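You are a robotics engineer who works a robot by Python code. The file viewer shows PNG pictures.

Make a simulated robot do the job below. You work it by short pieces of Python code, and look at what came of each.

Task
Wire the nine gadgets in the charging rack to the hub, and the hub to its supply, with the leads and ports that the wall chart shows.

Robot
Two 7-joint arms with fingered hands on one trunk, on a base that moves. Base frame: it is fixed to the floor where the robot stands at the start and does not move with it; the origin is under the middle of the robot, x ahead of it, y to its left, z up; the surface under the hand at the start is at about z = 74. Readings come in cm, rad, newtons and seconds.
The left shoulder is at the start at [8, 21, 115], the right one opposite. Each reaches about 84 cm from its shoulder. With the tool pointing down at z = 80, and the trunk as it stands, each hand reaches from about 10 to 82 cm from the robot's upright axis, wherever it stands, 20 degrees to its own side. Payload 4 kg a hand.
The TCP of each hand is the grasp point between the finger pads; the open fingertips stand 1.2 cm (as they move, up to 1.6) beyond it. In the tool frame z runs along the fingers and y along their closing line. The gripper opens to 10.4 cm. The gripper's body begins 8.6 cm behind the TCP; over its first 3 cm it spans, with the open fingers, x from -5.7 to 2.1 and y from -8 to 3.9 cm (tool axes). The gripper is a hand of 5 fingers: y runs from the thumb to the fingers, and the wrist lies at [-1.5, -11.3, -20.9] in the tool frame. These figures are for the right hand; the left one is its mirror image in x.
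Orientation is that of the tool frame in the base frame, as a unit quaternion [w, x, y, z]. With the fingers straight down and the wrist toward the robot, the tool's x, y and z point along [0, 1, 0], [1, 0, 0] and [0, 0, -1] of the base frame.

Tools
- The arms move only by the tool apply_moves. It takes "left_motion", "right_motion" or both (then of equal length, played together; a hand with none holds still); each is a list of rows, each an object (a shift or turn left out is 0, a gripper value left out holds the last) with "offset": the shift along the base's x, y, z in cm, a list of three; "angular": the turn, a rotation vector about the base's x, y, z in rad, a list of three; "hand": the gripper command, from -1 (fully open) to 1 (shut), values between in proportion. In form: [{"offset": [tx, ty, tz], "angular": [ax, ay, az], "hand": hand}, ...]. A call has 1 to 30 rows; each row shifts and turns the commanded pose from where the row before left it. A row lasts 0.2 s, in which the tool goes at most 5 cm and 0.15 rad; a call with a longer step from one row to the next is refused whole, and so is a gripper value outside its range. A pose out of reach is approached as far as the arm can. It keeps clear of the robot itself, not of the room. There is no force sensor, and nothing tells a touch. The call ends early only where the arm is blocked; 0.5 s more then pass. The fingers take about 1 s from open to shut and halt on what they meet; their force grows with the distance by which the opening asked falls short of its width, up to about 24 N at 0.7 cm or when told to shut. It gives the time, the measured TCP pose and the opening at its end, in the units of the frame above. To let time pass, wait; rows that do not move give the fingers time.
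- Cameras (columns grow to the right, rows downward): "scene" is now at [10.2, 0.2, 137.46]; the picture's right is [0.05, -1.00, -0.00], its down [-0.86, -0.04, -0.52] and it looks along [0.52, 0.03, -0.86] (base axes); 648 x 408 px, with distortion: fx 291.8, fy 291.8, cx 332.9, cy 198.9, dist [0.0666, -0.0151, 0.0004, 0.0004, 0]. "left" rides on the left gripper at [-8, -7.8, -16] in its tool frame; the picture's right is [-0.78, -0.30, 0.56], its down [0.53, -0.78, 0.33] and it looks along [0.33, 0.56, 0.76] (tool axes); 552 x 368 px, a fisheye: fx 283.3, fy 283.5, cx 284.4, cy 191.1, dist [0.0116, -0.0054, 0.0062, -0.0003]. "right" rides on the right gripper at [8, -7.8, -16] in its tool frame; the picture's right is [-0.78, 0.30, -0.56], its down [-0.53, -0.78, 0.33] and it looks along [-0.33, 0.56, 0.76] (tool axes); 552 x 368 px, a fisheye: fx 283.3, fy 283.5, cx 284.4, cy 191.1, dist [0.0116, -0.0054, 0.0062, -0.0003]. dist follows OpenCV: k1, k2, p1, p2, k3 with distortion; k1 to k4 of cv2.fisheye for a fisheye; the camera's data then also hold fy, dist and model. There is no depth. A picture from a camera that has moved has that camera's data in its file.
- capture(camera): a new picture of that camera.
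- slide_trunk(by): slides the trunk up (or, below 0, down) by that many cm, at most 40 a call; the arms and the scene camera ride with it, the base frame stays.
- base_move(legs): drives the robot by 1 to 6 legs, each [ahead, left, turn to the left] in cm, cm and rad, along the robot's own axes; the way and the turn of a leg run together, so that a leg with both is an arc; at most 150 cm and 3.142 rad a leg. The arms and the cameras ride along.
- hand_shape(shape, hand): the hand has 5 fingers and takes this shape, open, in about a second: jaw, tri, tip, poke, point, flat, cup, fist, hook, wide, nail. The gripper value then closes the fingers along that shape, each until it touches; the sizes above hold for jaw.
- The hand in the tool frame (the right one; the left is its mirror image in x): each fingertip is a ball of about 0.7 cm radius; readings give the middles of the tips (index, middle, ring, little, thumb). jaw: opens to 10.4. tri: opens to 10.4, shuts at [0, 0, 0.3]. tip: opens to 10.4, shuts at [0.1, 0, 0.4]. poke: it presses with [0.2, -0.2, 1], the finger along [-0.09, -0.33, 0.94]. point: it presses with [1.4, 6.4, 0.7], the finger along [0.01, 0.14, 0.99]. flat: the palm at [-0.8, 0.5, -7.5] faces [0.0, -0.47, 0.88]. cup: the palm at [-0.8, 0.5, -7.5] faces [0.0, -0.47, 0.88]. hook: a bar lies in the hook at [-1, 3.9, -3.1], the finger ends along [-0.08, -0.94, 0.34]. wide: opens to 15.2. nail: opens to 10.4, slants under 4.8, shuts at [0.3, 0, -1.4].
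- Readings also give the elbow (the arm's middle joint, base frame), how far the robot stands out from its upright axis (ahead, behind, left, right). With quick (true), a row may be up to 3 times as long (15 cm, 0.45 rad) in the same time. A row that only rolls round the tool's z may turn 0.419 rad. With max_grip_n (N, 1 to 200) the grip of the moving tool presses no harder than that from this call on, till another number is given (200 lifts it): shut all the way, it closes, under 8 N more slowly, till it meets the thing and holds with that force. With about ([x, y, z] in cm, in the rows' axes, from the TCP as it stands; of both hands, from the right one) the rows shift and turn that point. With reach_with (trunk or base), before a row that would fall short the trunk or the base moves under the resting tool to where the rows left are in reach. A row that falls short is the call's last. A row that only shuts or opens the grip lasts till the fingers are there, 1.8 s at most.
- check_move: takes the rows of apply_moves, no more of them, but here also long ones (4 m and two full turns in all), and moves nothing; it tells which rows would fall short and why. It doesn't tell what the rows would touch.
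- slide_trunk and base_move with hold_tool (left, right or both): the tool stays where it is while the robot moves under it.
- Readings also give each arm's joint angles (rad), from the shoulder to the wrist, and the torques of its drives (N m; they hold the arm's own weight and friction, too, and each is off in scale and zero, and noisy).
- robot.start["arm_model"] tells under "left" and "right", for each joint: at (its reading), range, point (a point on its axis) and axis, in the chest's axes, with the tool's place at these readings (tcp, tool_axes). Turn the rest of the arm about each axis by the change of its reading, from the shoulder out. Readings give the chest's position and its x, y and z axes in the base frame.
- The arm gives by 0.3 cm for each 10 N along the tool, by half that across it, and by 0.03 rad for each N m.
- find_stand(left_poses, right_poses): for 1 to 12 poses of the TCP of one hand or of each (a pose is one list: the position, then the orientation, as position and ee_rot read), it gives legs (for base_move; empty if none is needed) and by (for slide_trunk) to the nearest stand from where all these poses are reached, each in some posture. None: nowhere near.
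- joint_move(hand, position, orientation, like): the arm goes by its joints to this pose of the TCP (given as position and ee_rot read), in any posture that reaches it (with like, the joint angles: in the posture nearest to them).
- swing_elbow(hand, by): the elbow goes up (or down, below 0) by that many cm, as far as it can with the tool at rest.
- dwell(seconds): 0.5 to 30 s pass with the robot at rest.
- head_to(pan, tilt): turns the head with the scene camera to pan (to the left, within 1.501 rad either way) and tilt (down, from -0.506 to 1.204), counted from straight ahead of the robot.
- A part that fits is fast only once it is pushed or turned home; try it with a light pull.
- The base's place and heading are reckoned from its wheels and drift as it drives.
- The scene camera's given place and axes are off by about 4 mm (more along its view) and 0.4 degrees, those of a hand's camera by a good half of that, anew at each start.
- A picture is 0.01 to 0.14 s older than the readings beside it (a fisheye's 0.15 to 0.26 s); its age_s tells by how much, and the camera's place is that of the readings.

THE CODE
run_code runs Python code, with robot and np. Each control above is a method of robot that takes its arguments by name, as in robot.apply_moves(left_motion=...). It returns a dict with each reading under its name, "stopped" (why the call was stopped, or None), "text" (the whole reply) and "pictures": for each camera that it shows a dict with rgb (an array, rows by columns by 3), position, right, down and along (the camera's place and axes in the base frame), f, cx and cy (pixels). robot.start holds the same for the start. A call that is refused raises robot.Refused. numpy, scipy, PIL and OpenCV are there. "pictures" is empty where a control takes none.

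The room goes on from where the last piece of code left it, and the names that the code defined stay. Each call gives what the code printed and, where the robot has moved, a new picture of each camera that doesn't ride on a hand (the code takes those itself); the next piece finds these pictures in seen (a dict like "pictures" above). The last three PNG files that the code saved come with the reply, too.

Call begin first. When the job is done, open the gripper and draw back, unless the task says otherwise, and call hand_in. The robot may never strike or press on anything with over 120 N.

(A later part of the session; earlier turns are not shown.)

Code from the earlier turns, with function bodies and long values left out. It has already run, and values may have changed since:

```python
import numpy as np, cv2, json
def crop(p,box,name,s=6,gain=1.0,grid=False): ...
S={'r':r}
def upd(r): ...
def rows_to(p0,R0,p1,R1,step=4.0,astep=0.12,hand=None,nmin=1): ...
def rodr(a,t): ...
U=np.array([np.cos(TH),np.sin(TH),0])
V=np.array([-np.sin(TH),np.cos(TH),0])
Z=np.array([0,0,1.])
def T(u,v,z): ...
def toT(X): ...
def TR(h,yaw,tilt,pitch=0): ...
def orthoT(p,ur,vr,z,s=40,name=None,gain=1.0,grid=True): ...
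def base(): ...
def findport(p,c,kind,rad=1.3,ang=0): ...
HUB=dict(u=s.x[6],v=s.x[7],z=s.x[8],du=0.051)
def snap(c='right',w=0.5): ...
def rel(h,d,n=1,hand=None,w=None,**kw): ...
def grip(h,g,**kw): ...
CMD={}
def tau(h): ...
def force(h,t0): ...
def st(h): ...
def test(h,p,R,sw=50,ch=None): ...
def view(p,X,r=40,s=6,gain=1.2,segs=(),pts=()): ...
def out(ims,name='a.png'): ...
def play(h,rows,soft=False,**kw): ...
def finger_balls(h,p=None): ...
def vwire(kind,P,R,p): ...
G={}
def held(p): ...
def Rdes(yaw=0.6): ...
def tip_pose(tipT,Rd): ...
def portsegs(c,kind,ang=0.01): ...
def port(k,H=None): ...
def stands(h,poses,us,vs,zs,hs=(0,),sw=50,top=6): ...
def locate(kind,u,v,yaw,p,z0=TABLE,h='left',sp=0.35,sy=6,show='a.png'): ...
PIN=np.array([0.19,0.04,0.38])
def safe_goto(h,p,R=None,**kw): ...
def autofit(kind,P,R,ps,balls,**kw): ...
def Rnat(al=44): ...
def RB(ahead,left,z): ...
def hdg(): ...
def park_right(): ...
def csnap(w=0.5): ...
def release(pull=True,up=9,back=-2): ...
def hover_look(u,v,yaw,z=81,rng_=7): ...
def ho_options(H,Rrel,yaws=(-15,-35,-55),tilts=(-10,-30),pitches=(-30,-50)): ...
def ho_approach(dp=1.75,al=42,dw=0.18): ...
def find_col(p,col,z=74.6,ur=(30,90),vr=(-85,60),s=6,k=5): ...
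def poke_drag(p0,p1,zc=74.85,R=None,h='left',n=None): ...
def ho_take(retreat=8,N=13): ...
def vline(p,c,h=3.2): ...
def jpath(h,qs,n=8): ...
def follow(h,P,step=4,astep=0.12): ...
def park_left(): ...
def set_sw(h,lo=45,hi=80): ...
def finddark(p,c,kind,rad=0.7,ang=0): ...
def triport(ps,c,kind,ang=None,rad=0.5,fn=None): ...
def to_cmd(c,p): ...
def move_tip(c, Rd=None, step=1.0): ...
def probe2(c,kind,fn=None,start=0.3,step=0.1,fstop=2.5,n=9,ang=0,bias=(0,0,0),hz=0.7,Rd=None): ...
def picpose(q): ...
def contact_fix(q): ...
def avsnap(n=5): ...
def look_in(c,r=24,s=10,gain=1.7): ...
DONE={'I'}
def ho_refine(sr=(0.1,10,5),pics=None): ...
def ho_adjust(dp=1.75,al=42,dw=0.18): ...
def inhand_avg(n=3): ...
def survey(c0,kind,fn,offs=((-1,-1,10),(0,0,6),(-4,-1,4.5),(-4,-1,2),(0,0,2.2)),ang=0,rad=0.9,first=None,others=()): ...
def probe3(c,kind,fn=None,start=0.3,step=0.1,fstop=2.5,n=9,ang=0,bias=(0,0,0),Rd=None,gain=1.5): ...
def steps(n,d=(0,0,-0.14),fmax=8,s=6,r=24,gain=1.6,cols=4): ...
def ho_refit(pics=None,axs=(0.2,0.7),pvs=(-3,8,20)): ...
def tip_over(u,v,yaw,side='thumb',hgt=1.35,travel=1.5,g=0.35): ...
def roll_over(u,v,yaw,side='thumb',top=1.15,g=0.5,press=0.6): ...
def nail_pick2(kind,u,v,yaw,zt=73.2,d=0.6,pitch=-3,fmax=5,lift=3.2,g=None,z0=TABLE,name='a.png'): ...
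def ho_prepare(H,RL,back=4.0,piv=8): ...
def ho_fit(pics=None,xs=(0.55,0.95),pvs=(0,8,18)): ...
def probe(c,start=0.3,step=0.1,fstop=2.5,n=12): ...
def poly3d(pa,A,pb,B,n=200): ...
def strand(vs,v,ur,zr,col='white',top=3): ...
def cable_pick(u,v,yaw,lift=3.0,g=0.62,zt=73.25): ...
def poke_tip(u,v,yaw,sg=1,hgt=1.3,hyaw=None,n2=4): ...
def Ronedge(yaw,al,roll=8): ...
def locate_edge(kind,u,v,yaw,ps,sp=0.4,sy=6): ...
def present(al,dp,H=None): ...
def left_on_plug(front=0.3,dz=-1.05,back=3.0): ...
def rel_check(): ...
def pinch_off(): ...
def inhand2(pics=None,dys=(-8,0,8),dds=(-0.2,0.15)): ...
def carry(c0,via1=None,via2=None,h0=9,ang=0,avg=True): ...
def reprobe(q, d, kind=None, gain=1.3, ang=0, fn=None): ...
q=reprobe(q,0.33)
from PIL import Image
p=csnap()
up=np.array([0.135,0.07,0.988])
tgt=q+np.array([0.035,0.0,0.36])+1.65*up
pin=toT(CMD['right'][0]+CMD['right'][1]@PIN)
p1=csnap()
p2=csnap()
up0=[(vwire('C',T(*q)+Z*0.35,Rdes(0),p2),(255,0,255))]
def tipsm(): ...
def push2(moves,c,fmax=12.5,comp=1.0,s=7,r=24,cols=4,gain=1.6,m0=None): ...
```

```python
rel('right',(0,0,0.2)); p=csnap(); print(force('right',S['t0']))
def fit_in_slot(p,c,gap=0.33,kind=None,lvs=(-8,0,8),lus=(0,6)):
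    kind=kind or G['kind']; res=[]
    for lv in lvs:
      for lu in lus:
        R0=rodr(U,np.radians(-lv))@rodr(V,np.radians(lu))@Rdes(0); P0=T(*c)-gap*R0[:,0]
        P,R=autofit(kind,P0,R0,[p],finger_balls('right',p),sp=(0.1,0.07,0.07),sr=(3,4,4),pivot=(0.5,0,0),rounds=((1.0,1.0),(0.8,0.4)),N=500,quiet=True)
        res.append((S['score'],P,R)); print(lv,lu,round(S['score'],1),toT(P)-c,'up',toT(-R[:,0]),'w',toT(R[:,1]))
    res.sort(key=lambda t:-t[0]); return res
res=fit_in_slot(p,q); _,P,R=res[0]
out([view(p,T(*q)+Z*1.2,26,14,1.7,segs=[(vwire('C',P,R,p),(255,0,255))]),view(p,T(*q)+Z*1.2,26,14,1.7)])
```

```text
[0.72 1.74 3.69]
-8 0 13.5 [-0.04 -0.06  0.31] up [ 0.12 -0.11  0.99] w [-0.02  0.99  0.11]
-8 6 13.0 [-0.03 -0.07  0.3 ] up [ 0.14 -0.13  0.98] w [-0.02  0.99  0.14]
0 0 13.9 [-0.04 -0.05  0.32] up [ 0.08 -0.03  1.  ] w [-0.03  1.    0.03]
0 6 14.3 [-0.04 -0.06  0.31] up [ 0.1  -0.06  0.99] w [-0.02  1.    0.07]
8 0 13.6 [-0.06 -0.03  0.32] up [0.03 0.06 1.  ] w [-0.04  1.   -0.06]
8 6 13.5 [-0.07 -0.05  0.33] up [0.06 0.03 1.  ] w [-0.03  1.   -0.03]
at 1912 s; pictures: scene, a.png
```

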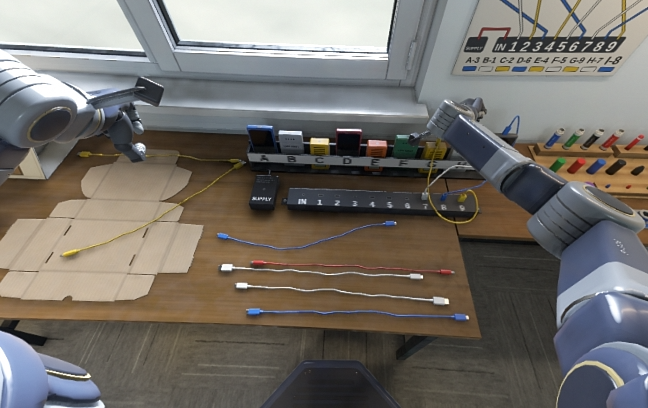

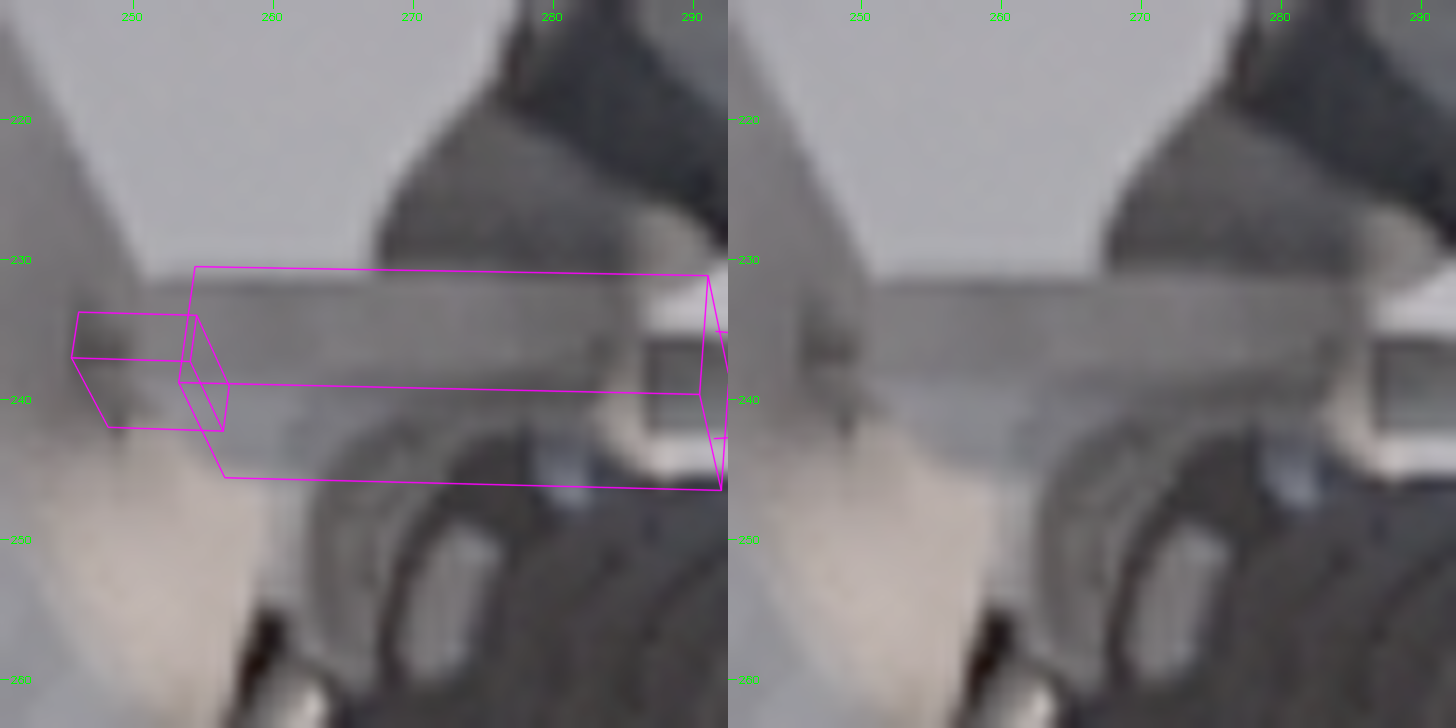

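```python
def pivot(c,du,dv,n=2):
    # lean the top of the plug by du, dv degrees about point c
    dR=rodr(U,np.radians(-dv))@rodr(V,np.radians(du)); c=T(*c); p0,R0=CMD['right']
    play('right',rows_to(p0,R0,c+dR@(p0-c),dR@R0,0.3,0.03))
pivot(q,-4,0)
push2([(0,0,-0.1),(0,0,-0.12),(0,0,-0.12),(0,0,-0.12)],q,fmax=9,comp=0)
```

```text
[[ 0.8   0.85  1.04  0.14]
 [ 0.46  0.61  0.66  0.82]
 [ 4.63  6.18  7.57  9.03]
 [ 0.01  0.03  0.03  0.03]
 [-0.02 -0.09 -0.09 -0.09]
 [-0.05 -0.02 -0.02 -0.02]
 [ 0.13  0.13  0.14  0.14]] thumb [0.02, -1.07, 0.36] idx [0.22, 0.7, 0.53]
at 1917 s; pictures: scene, a.png
```

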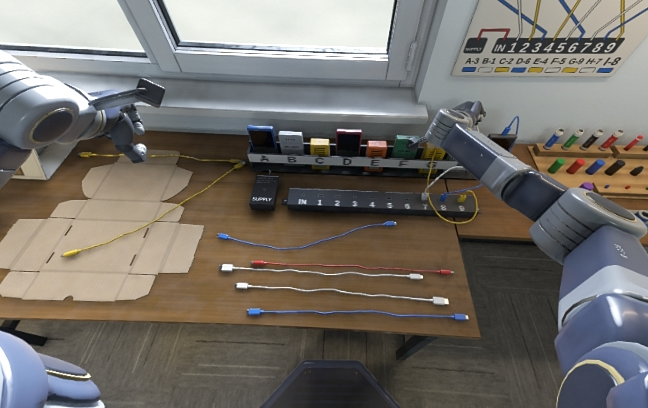

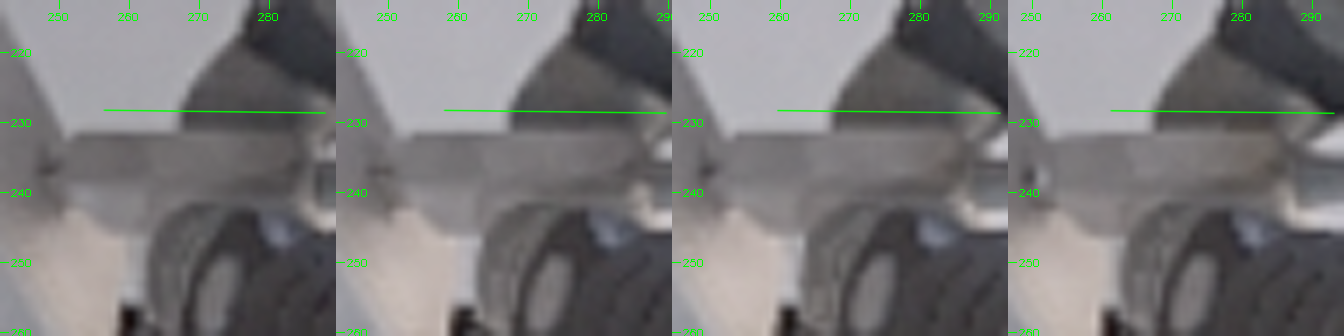

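```python
push2([(-0.04,0,-0.1),(-0.03,0,-0.1),(-0.02,0,-0.1),(0,0,-0.1)],q,fmax=12.3,comp=0,s=9,r=22)
```

```text
[[ 0.91  0.8   0.51  0.56]
 [ 1.03  0.98  1.31  1.22]
 [ 9.35  9.54 10.5  11.51]
 [ 0.03  0.03  0.12  0.12]
 [-0.09 -0.09 -0.09 -0.06]
 [-0.02 -0.02  0.08  0.08]
 [ 0.14  0.14  0.15  0.15]] thumb [-0.07, -0.85, 0.2] idx [0.22, 0.7, 0.53]
at 1921 s; pictures: scene, a.png
```

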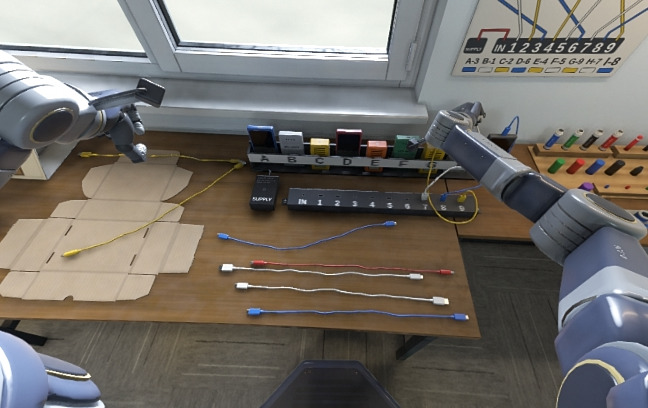

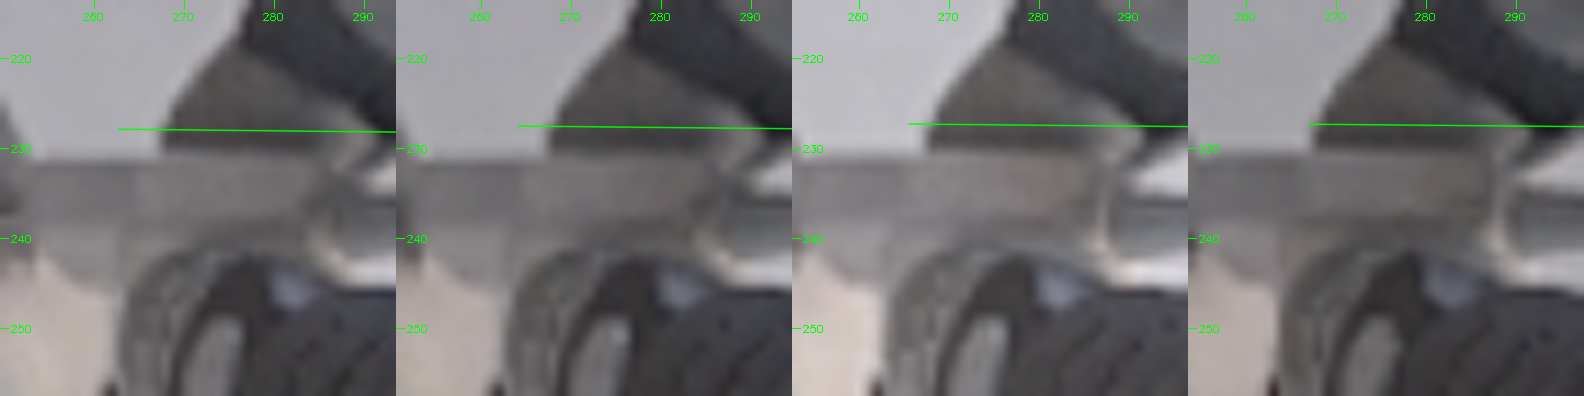

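```python
p=S['last']
def px(p,x,y,r=26,s=12,gain=1.7): return np.ascontiguousarray(crop(p,(int(x-r),int(y-r),int(x+r),int(y+r)),None,s,gain,grid=True))
out([px(p,266,238)])
```

```text
at 1921 s; pictures: a.png
```

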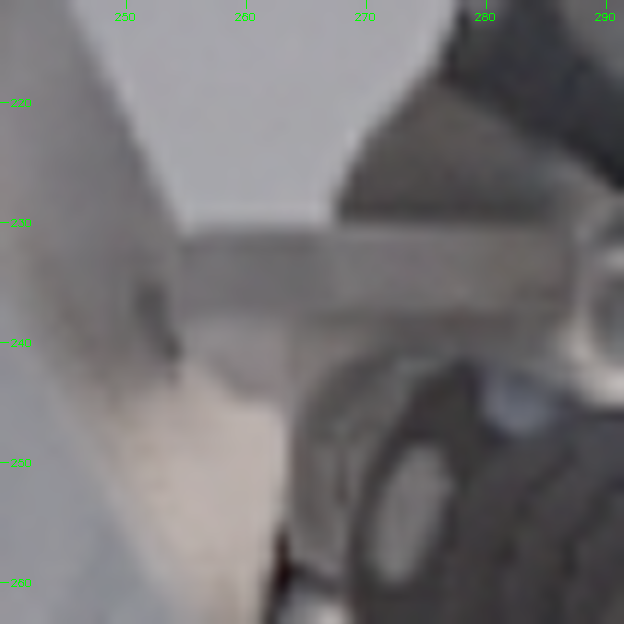

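```python
ims=[px(S['ref'],266,238,26,8),px(p,266,238,26,8)]
for i in range(4):
    pivot(q+[0,0,-0.9],0,-1.7); p=csnap(); print(force('right',S['t0'])); ims.append(px(p,266,238,26,8))
out([ims[:3],ims[3:]])
```

```text
[ 1.55 -0.01  8.34]
[0.41 0.18 8.43]
[ 1.22 -0.66  7.65]
[ 0.74 -1.19  8.09]
at 1925 s; pictures: scene, a.png
```

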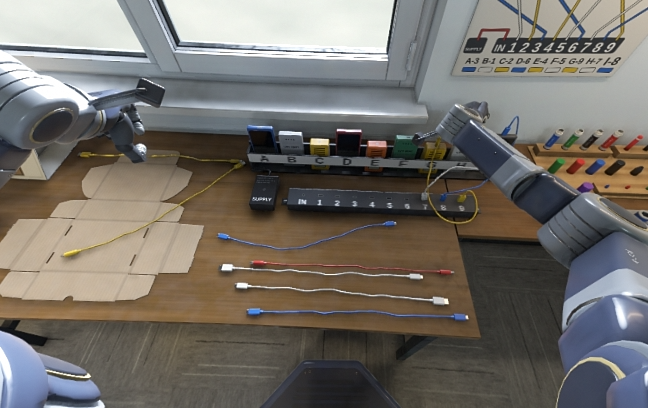

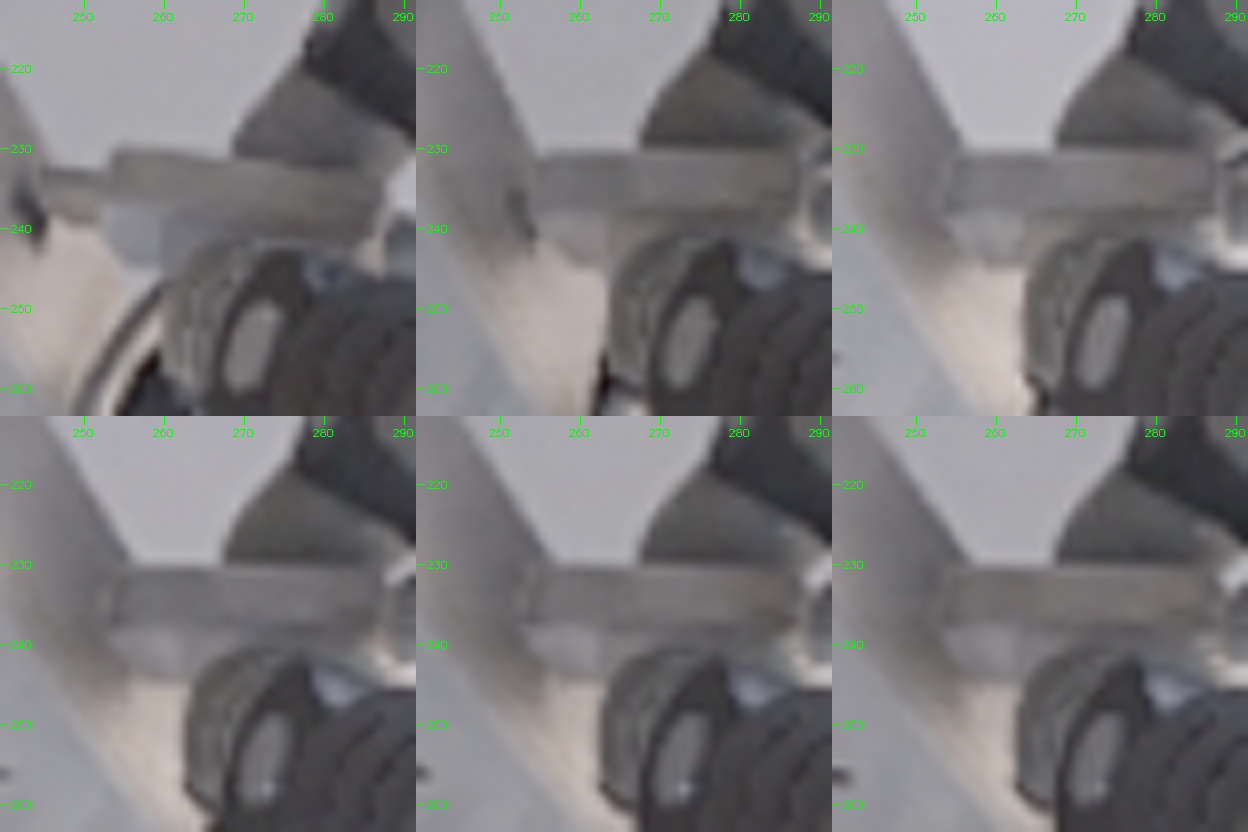

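```python
pivot(q+[0,0,-0.9],0,2.5); rel('right',(0,0,-0.15)); p=csnap(); print(force('right',S['t0']))
p=release(pull=True)
Image.fromarray(p['rgb']).resize((828,552),Image.LANCZOS).save('b.png')
```

```text
[-0.06 -1.26  9.11]
pull [6.2, 4.8, 1.6, 0.6, -2.8]
at 1938 s; pictures: scene, a.png, b.png
```

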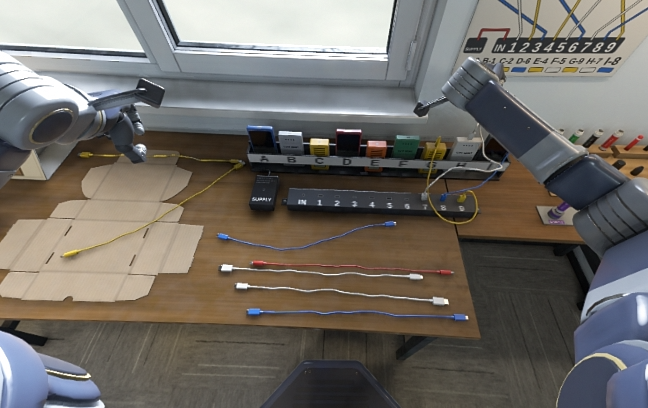

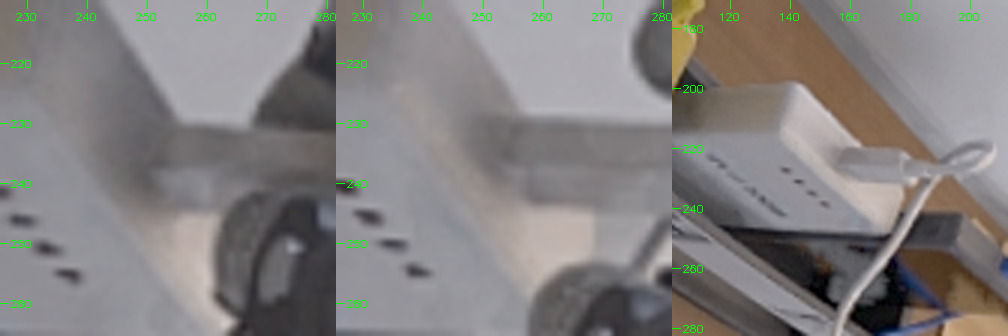

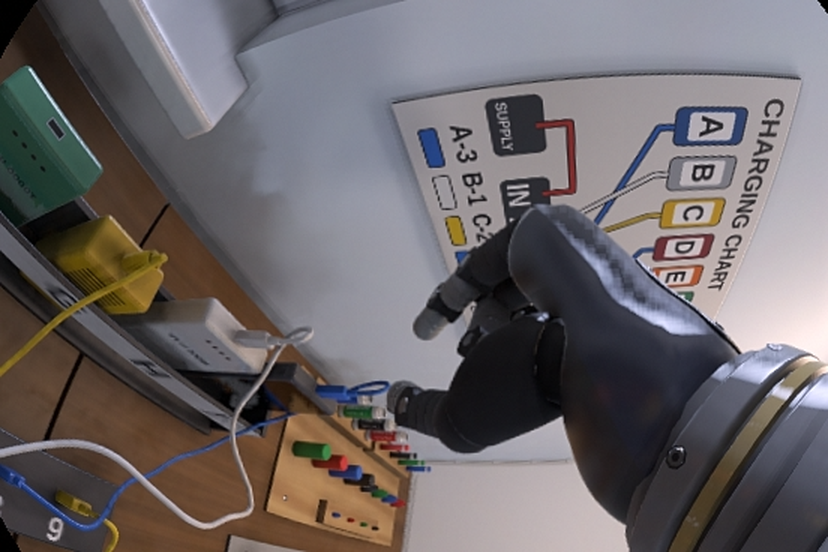

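```python
DONE.add('H')
```

```text
at 1938 s; pictures: none, as the robot has not moved
```

```python
rel('right',(-12,4,6),6); park_right(); set_sw('right')
ps=snap('scene'); orthoT(ps,(26,86),(-80,20),74.6,13,'a.png',gain=1.2)
print(base(),S['r']['chest position']); print(find_col(ps,'blue')); st('left')
```

```text
right tcp [ 52.77 -64.1  105.93] q [ 1.5   1.07 -1.23  2.    1.19 -1.14  0.23] elb [ 13.16 -81.84 108.37] sw 56 open 2.33
(array([  4.29, -34.9 ]), np.float64(0.018137672084470646)) [9.42, -33.99, 123.13]
[(np.float64(88.6), np.float64(-13.0), 141), (np.float64(86.7), np.float64(-5.3), 3), (np.float64(67.2), np.float64(-66.6), 62), (np.float64(57.6), np.float64(-49.7), 46), (np.float64(52.7), np.float64(-3.8), 54), (np.float64(33.2), np.float64(-15.9), 52), (np.float64(33.2), np.float64(-63.2), 35)]
left tcp [ 51.9   -1.   108.88] q [ 1.26  1.35 -1.22  2.04  0.85 -1.54  0.94] elb [ 18.43  14.78 115.76] sw 68 open 2.63
at 1944 s; pictures: scene, a.png
```

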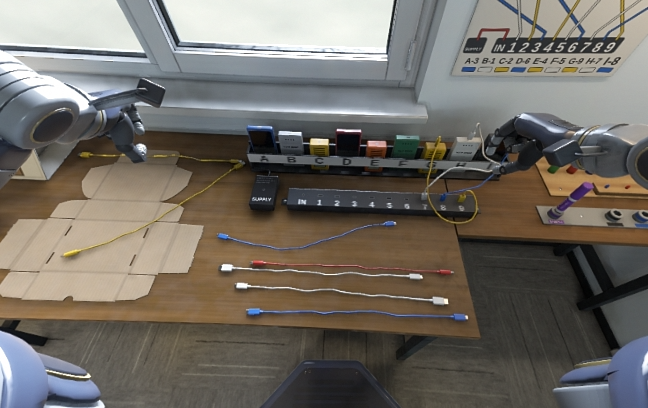

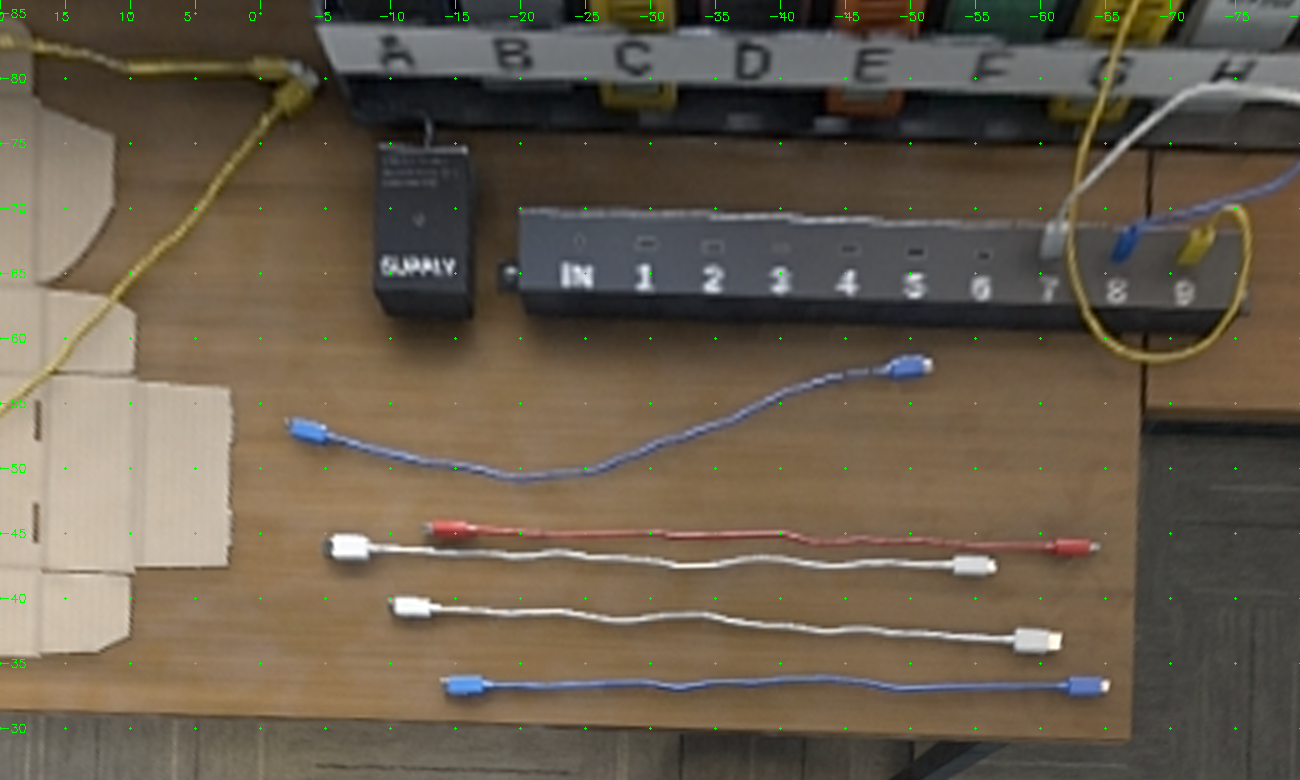

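```python
ps_=[(T(53,-3,73.2),TR('left',-17,0,-3))]
print(test('left',*ps_[0])); stands('left',ps_,(4,),(-35,-28,-20),(123,118,113))
```

```text
(True, array([ 1.42,  0.63, -1.63,  1.32,  0.92, -0.68, -0.43]), 0.44, 51)
(0.67, 4, -20, 113, 0, array([ 1.2 ,  0.7 , -1.71,  1.76,  0.46, -0.97,  0.37]), 50)
(0.64, 4, -20, 123, 0, array([ 1.22,  0.59, -1.84,  1.49,  0.35, -0.68,  0.36]), 50)
(0.64, 4, -20, 118, 0, array([ 1.23,  0.65, -1.8 ,  1.64,  0.4 , -0.82,  0.37]), 50)
(0.46, 4, -28, 113, 0, array([ 1.41,  0.71, -1.66,  1.72,  0.68, -0.93,  0.03]), 50)
(0.45, 4, -28, 123, 0, array([ 1.42,  0.6 , -1.78,  1.44,  0.65, -0.65, -0.08]), 50)
(0.44, 4, -28, 118, 0, array([ 1.43,  0.65, -1.74,  1.59,  0.65, -0.79, -0.02]), 50)
at 1944 s; pictures: none, as the robot has not moved
```

```python
p=hover_look(53,-2.6,-17); set_sw('left')
p=snap('left'); L=locate('C',53.1,-2.6,-17,p,sp=0.6)
```

```text
left tcp [54.8  -0.11 81.35] q [ 1.4   0.9  -1.66  1.45  1.09 -0.74 -0.27] elb [ 13.53   9.93 104.48] sw 65 open 2.63
left tcp [54.8  -0.09 81.36] q [ 1.4   0.9  -1.66  1.45  1.09 -0.74 -0.27] elb [ 13.53   9.93 104.48] sw 65 open 2.63
plug at [52.15 -2.96 74.47] yaw -13.1 score 28.0
at 1948 s; pictures: scene, b.png, a.png
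```

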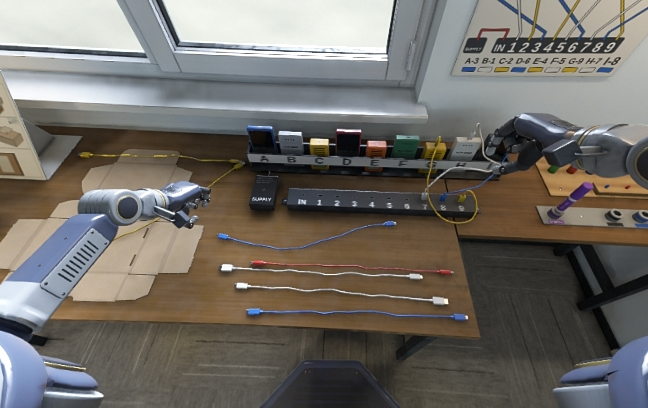

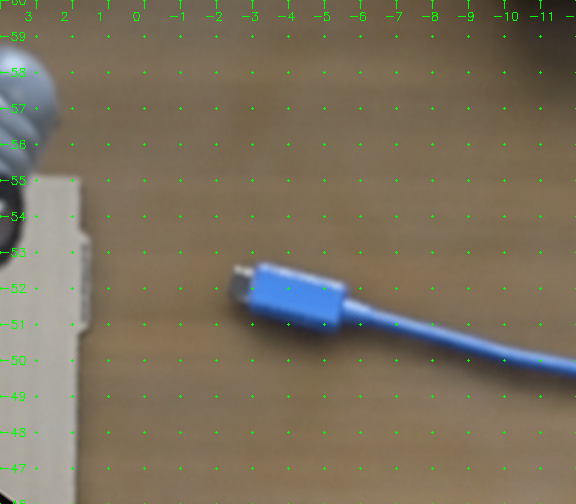

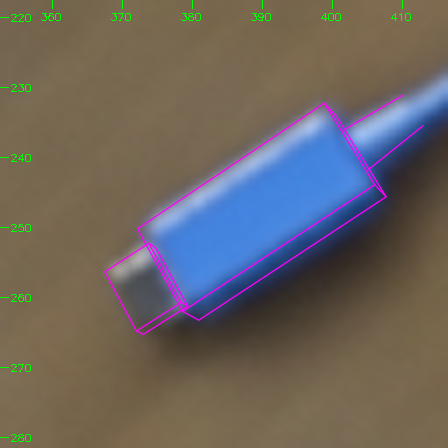

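```python
G['col']='blue'; nail_pick2('C',*L)
```

```text
plug at [51.92 -2.92 74.47] yaw -13.5 score 17.4
corr [-0.24  0.04] touch: lag -0.10 0.14 [-2.05  0.91  7.56] [74.81 74.67]
grip 1.25
lifted, opening 0.85
at 1957 s; pictures: scene, a.png
```

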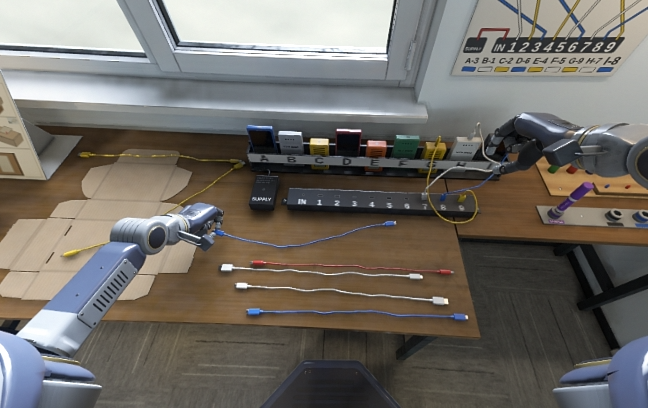

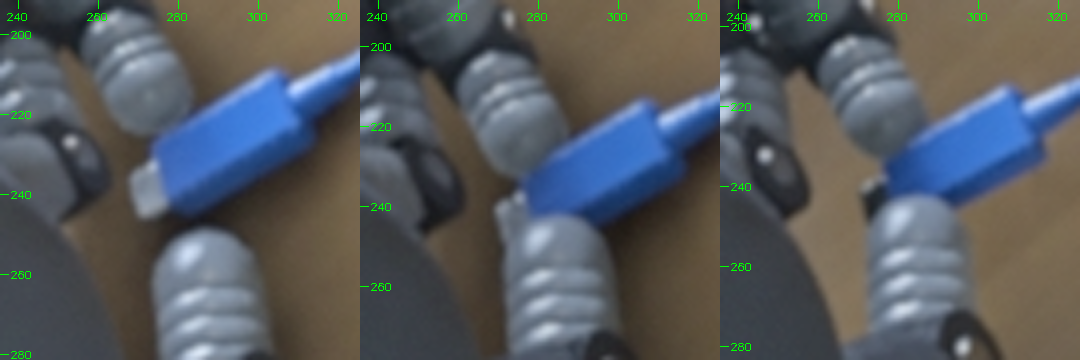

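```python
rel('left',(0,-3,8),4)
ho_prepare(RB(49,3,87),TR('left',hdg()-20,-10,-35))
```

```text
left tcp [ 53.24 -30.95  87.17] q [ 1.65  0.31 -2.23  1.78 -0.3  -0.38  0.75] elb [ 9.28 -3.84 94.88] sw 21 open 0.69
right tcp [ 54.12 -35.5   89.61] q [ 0.57  0.92 -1.27  1.31  1.31 -1.31  1.43] elb [ 31.71 -69.69 104.35] sw 54 open 2.59
score 25.0 in left tool [ 0.47 -0.23 -0.91] rot [-6.76  5.12  2.36] ax -0.28 open 0.65
a [ 0.3   0.95 -0.08]
right {'lit': [51, -41, 87], 'litk': [52, -45, 90], 'idxk': [59, -41, 91], 'thb': [55, -37, 96], 'wrist': [51, -48, 108], 'cam': [60, -41, 108]}
at 1968 s; pictures: scene, a.png
```

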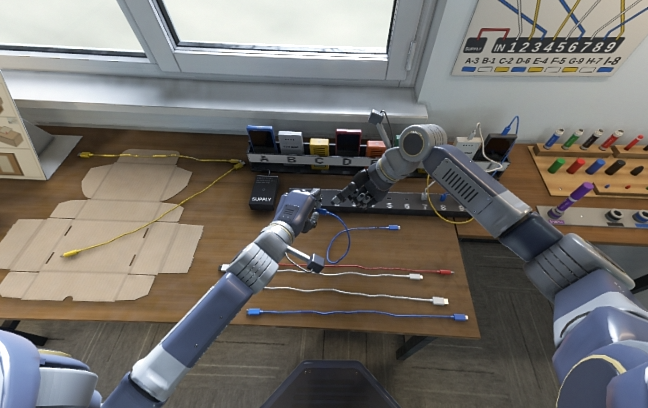

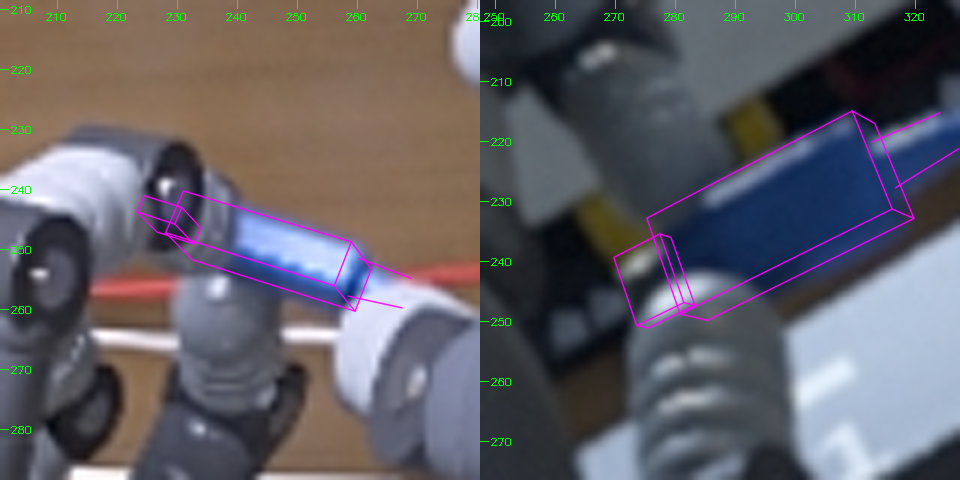

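```python
ho_approach(dp=1.7,al=42); e=ho_refine()
```

```text
left opening 0.65
score 22.3 ax -0.15 PIN in plug frame [-1.46 -0.04  0.03] axis vs natural [ 0.99  0.06 -0.08]
at 1971 s; pictures: scene, b.png, a.png
```

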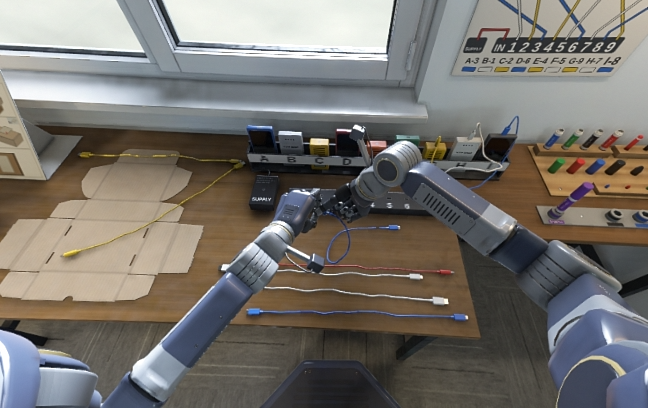

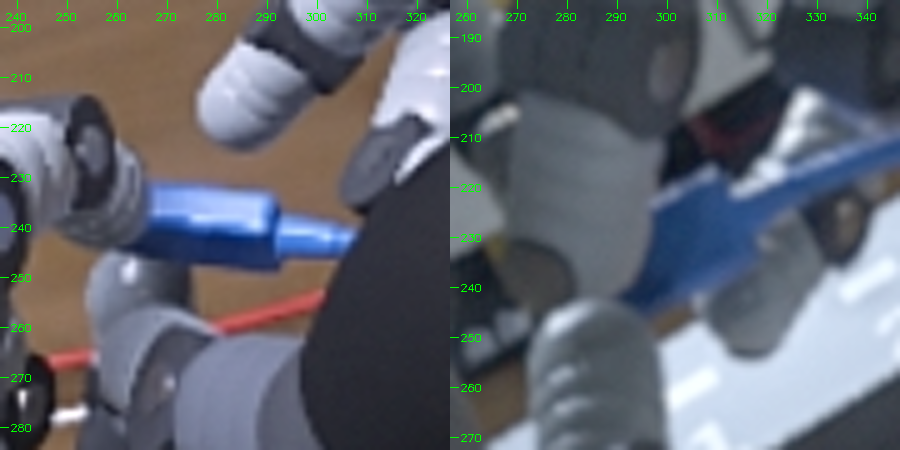

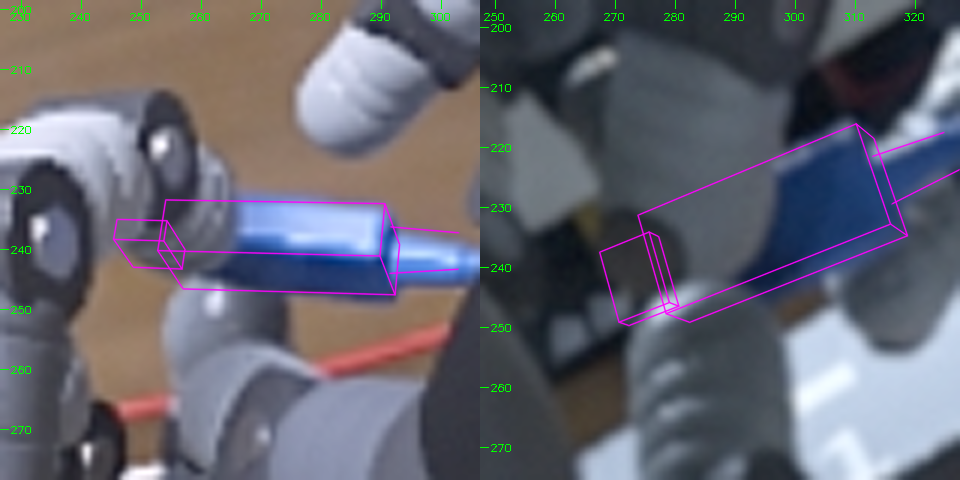

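```python
def ho_shift(e,dp=1.7,dw=0.18,k=0.8):
    Rn=CMD['right'][1]@Rnat(S['al']); d=Rn@((np.array([-dp,dw,0])-e)*[1,k,1]); rel('right',toT(d)); S['dp']=dp
ho_shift(e); e=ho_refine()
if abs(e[0]+1.7)<0.2 and abs(e[1]-0.18)<0.2:
    ho_take(N=9); inhand2()
```

```text
score 21.2 ax -0.10 PIN in plug frame [-1.74  0.22  0.04] axis vs natural [ 1.    0.02 -0.1 ]
right grip 0.36 [0.12, 0.68, 0.43] [0.07, -1.02, 0.29]
open 0.35 score 38.6 ax -0.15 pinch [0.04 0.06 0.43] rot vs natural [-0.3  -3.07 -4.12]
open 0.35 score 39.5 ax -0.16 pinch [-0.02  0.09  0.53] rot vs natural [ 0.32 -2.26 -0.61]
PIN in plug frame [-1.67  0.26 -0.03]
at 1979 s; pictures: scene, a.png
```

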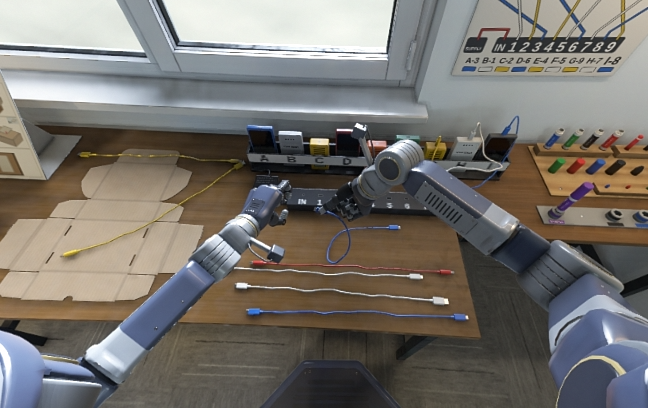

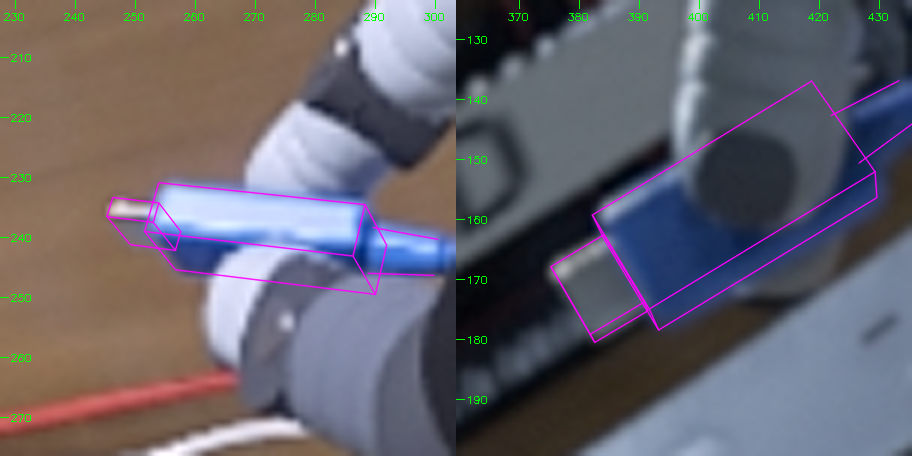

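```python
inhand_avg(); park_left(); set_sw('right')
tp,tR=tip_pose((53,-36,121),Rdes(0)); print(test('right',tp,tR)); 
safe_goto('right',T(54,-36,100),step=2.5)
for z in (110,116,121): print(z,test('right',*tip_pose((53,-36,z),Rdes(0))))
```

```text
depths [20.88 20.83 20.82 20.91]
goto err left [ 0.06 -0.05 -0.49]
right tcp [ 52.27 -32.29  89.35] q [ 0.55  0.88 -1.33  1.49  1.09 -1.28  1.8 ] elb [ 31.3  -69.13 103.61] sw 53 open 0.29
(False, array([-0.24,  2.16, -1.88,  1.18,  1.31, -2.01,  0.97]), 0.0, 124)
110 (True, array([-0.22,  1.95, -1.9 ,  1.32,  1.21, -1.99,  1.2 ]), 0.02, 118)
116 (True, array([-0.23,  2.09, -1.9 ,  1.27,  1.3 , -2.  ,  1.09]), 0.0, 122)
121 (False, array([-0.24,  2.16, -1.88,  1.18,  1.31, -2.01,  0.97]), 0.0, 124)
at 1989 s; pictures: scene
```

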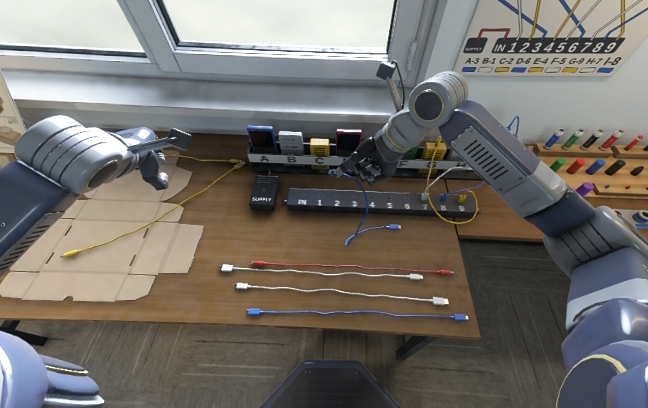

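```python
safe_goto('right',T(54,-36,112),step=2); safe_goto('right',T(55,-26,123),step=1.5); set_sw('right'); upd(robot.dwell(seconds=2))
ps=snap('scene'); out([view(ps,T(55,-32,80),70,6,1.2)])
```

```text
right tcp [ 54.86 -26.08 122.98] q [ 0.17  1.64 -0.92  1.22  1.53 -1.74  2.08] elb [ 41.81 -61.76 124.44] sw 60 open 0.27
at 1998 s; pictures: scene, a.png
```

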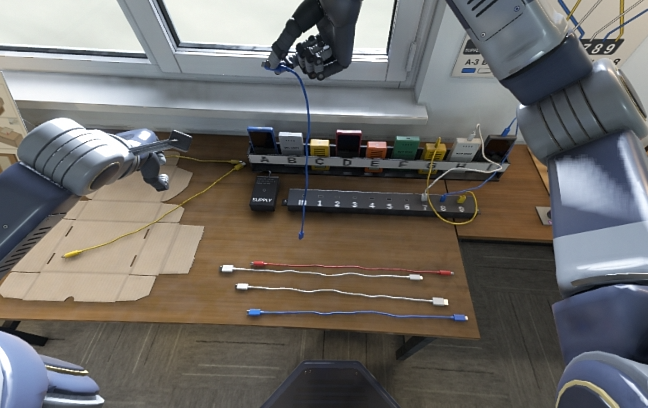

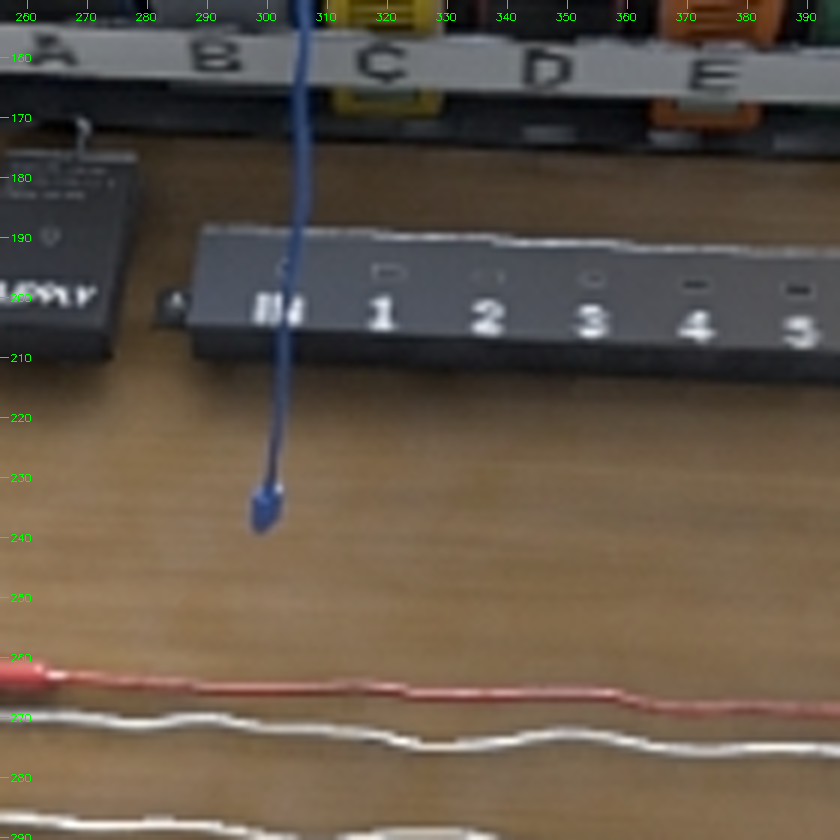

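```python
safe_goto('left',T(52,-8,88),TR('left',-10,0,-3)); pl=snap('left')
b=find_col(ps,'blue',z=78); print(b)
out([view(pl,T(53,-26.5,79),40,9,1.3)])
```

```text
[(np.float64(86.4), np.float64(-13.5), 323), (np.float64(88.2), np.float64(-24.3), 92), (np.float64(89.2), np.float64(-36.4), 8), (np.float64(83.0), np.float64(-24.5), 179), (np.float64(74.8), np.float64(-25.0), 162), (np.float64(64.7), np.float64(-65.1), 54), (np.float64(60.3), np.float64(-25.2), 34), (np.float64(51.9), np.float64(-25.2), 13), (np.float64(32.4), np.float64(-16.8), 45), (np.float64(32.3), np.float64(-61.8), 34)]
at 2003 s; pictures: scene, a.png
```

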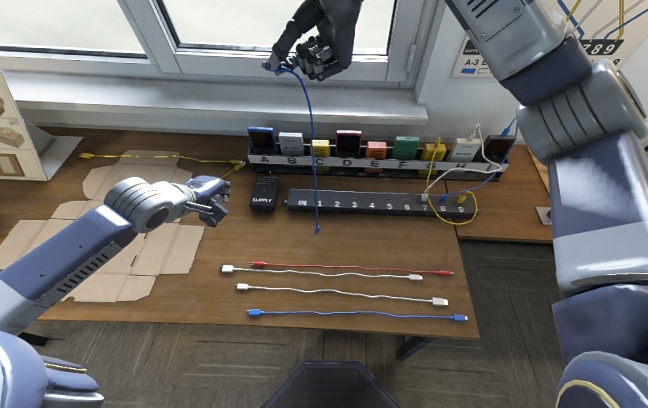

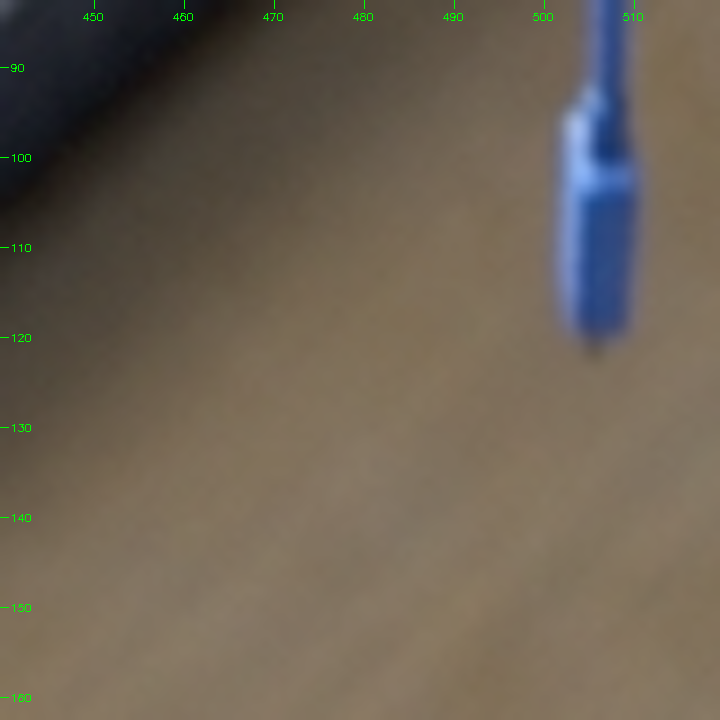

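```python
park_left(); upd(robot.dwell(seconds=3))
safe_goto('right',T(54,-26,120.5),step=0.8); ps=snap('scene'); a=view(ps,T(55,-32,78),70,4,1.2)
safe_goto('right',T(53.5,-34,117),step=1.0); safe_goto('right',T(53,-42,108),step=1.5); set_sw('right'); ps=snap('scene'); b=view(ps,T(55,-32,78),70,4,1.2)
out([a,b])
```

```text
right tcp [ 52.9  -42.23 107.95] q [ 0.7   1.19 -1.02  1.62  1.43 -1.7   1.81] elb [ 32.96 -74.2  111.38] sw 53 open 0.32
at 2015 s; pictures: scene, a.png
```

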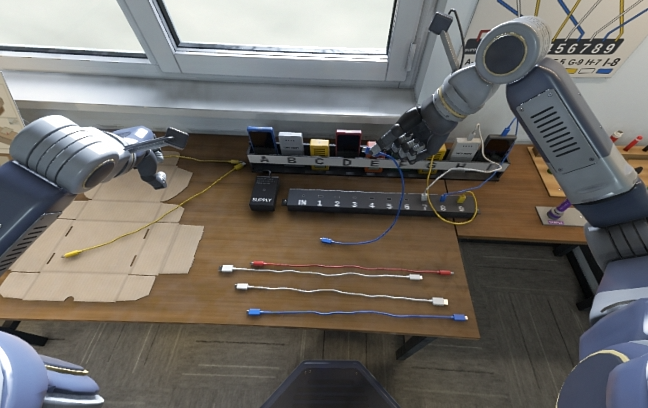

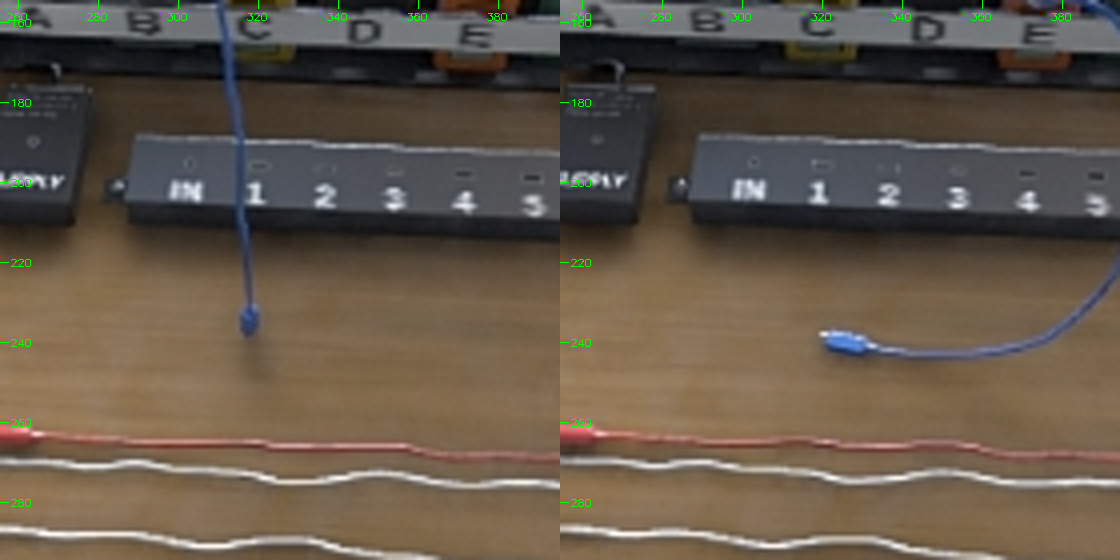

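```python
c0=port(6); print(c0,HUB, test('right',*tip_pose(c0,Rdes(0))))
tp,tR=tip_pose(c0+[-6,0,17],Rdes(0)); safe_goto('right',tp,tR,step=2,astep=0.07); set_sw('right',45,75)
tp,tR=tip_pose(c0+[-4,0,9],Rdes(0)); safe_goto('right',tp,tR,step=2); st('right')
p=snap('right'); Image.fromarray(p['rgb']).resize((828,552),Image.LANCZOS).save('b.png')
qq,sc=findport(p,c0,'C',1.5,HUB['ang']); print(qq-c0,sc); out([view(p,T(*c0),50,6,1.5,segs=[(portsegs(qq,'C',0),(0,255,0))])])
```

```text
[ 63.62 -54.9   77.08] {'u': np.float64(64.1375631562796), 'v': np.float64(-23.597750685364066), 'z': np.float64(77.17436641067978), 'du': 0.051, 'ang': np.float64(-0.012068665107038247), 'c': array([ 63.68, -49.9 ,  77.08])} (True, array([ 0.23,  0.74, -1.28,  0.99, -0.3 , -1.42,  0.83]), 0.59, 51)
right tcp [ 57.69 -54.73  96.62] q [ 0.46  1.07 -1.54  1.62  0.09 -1.91  0.8 ] elb [ 35.41 -68.95 109.91] sw 68 open 0.15
right tcp [ 59.58 -54.51  88.85] q [ 0.42  0.98 -1.61  1.42  0.01 -1.74  0.89] elb [ 34.86 -67.47 106.76] sw 68 open 0.15
[-1.51 -0.67  0.  ] 37.743003845214844
at 2024 s; pictures: scene, b.png, a.png
```

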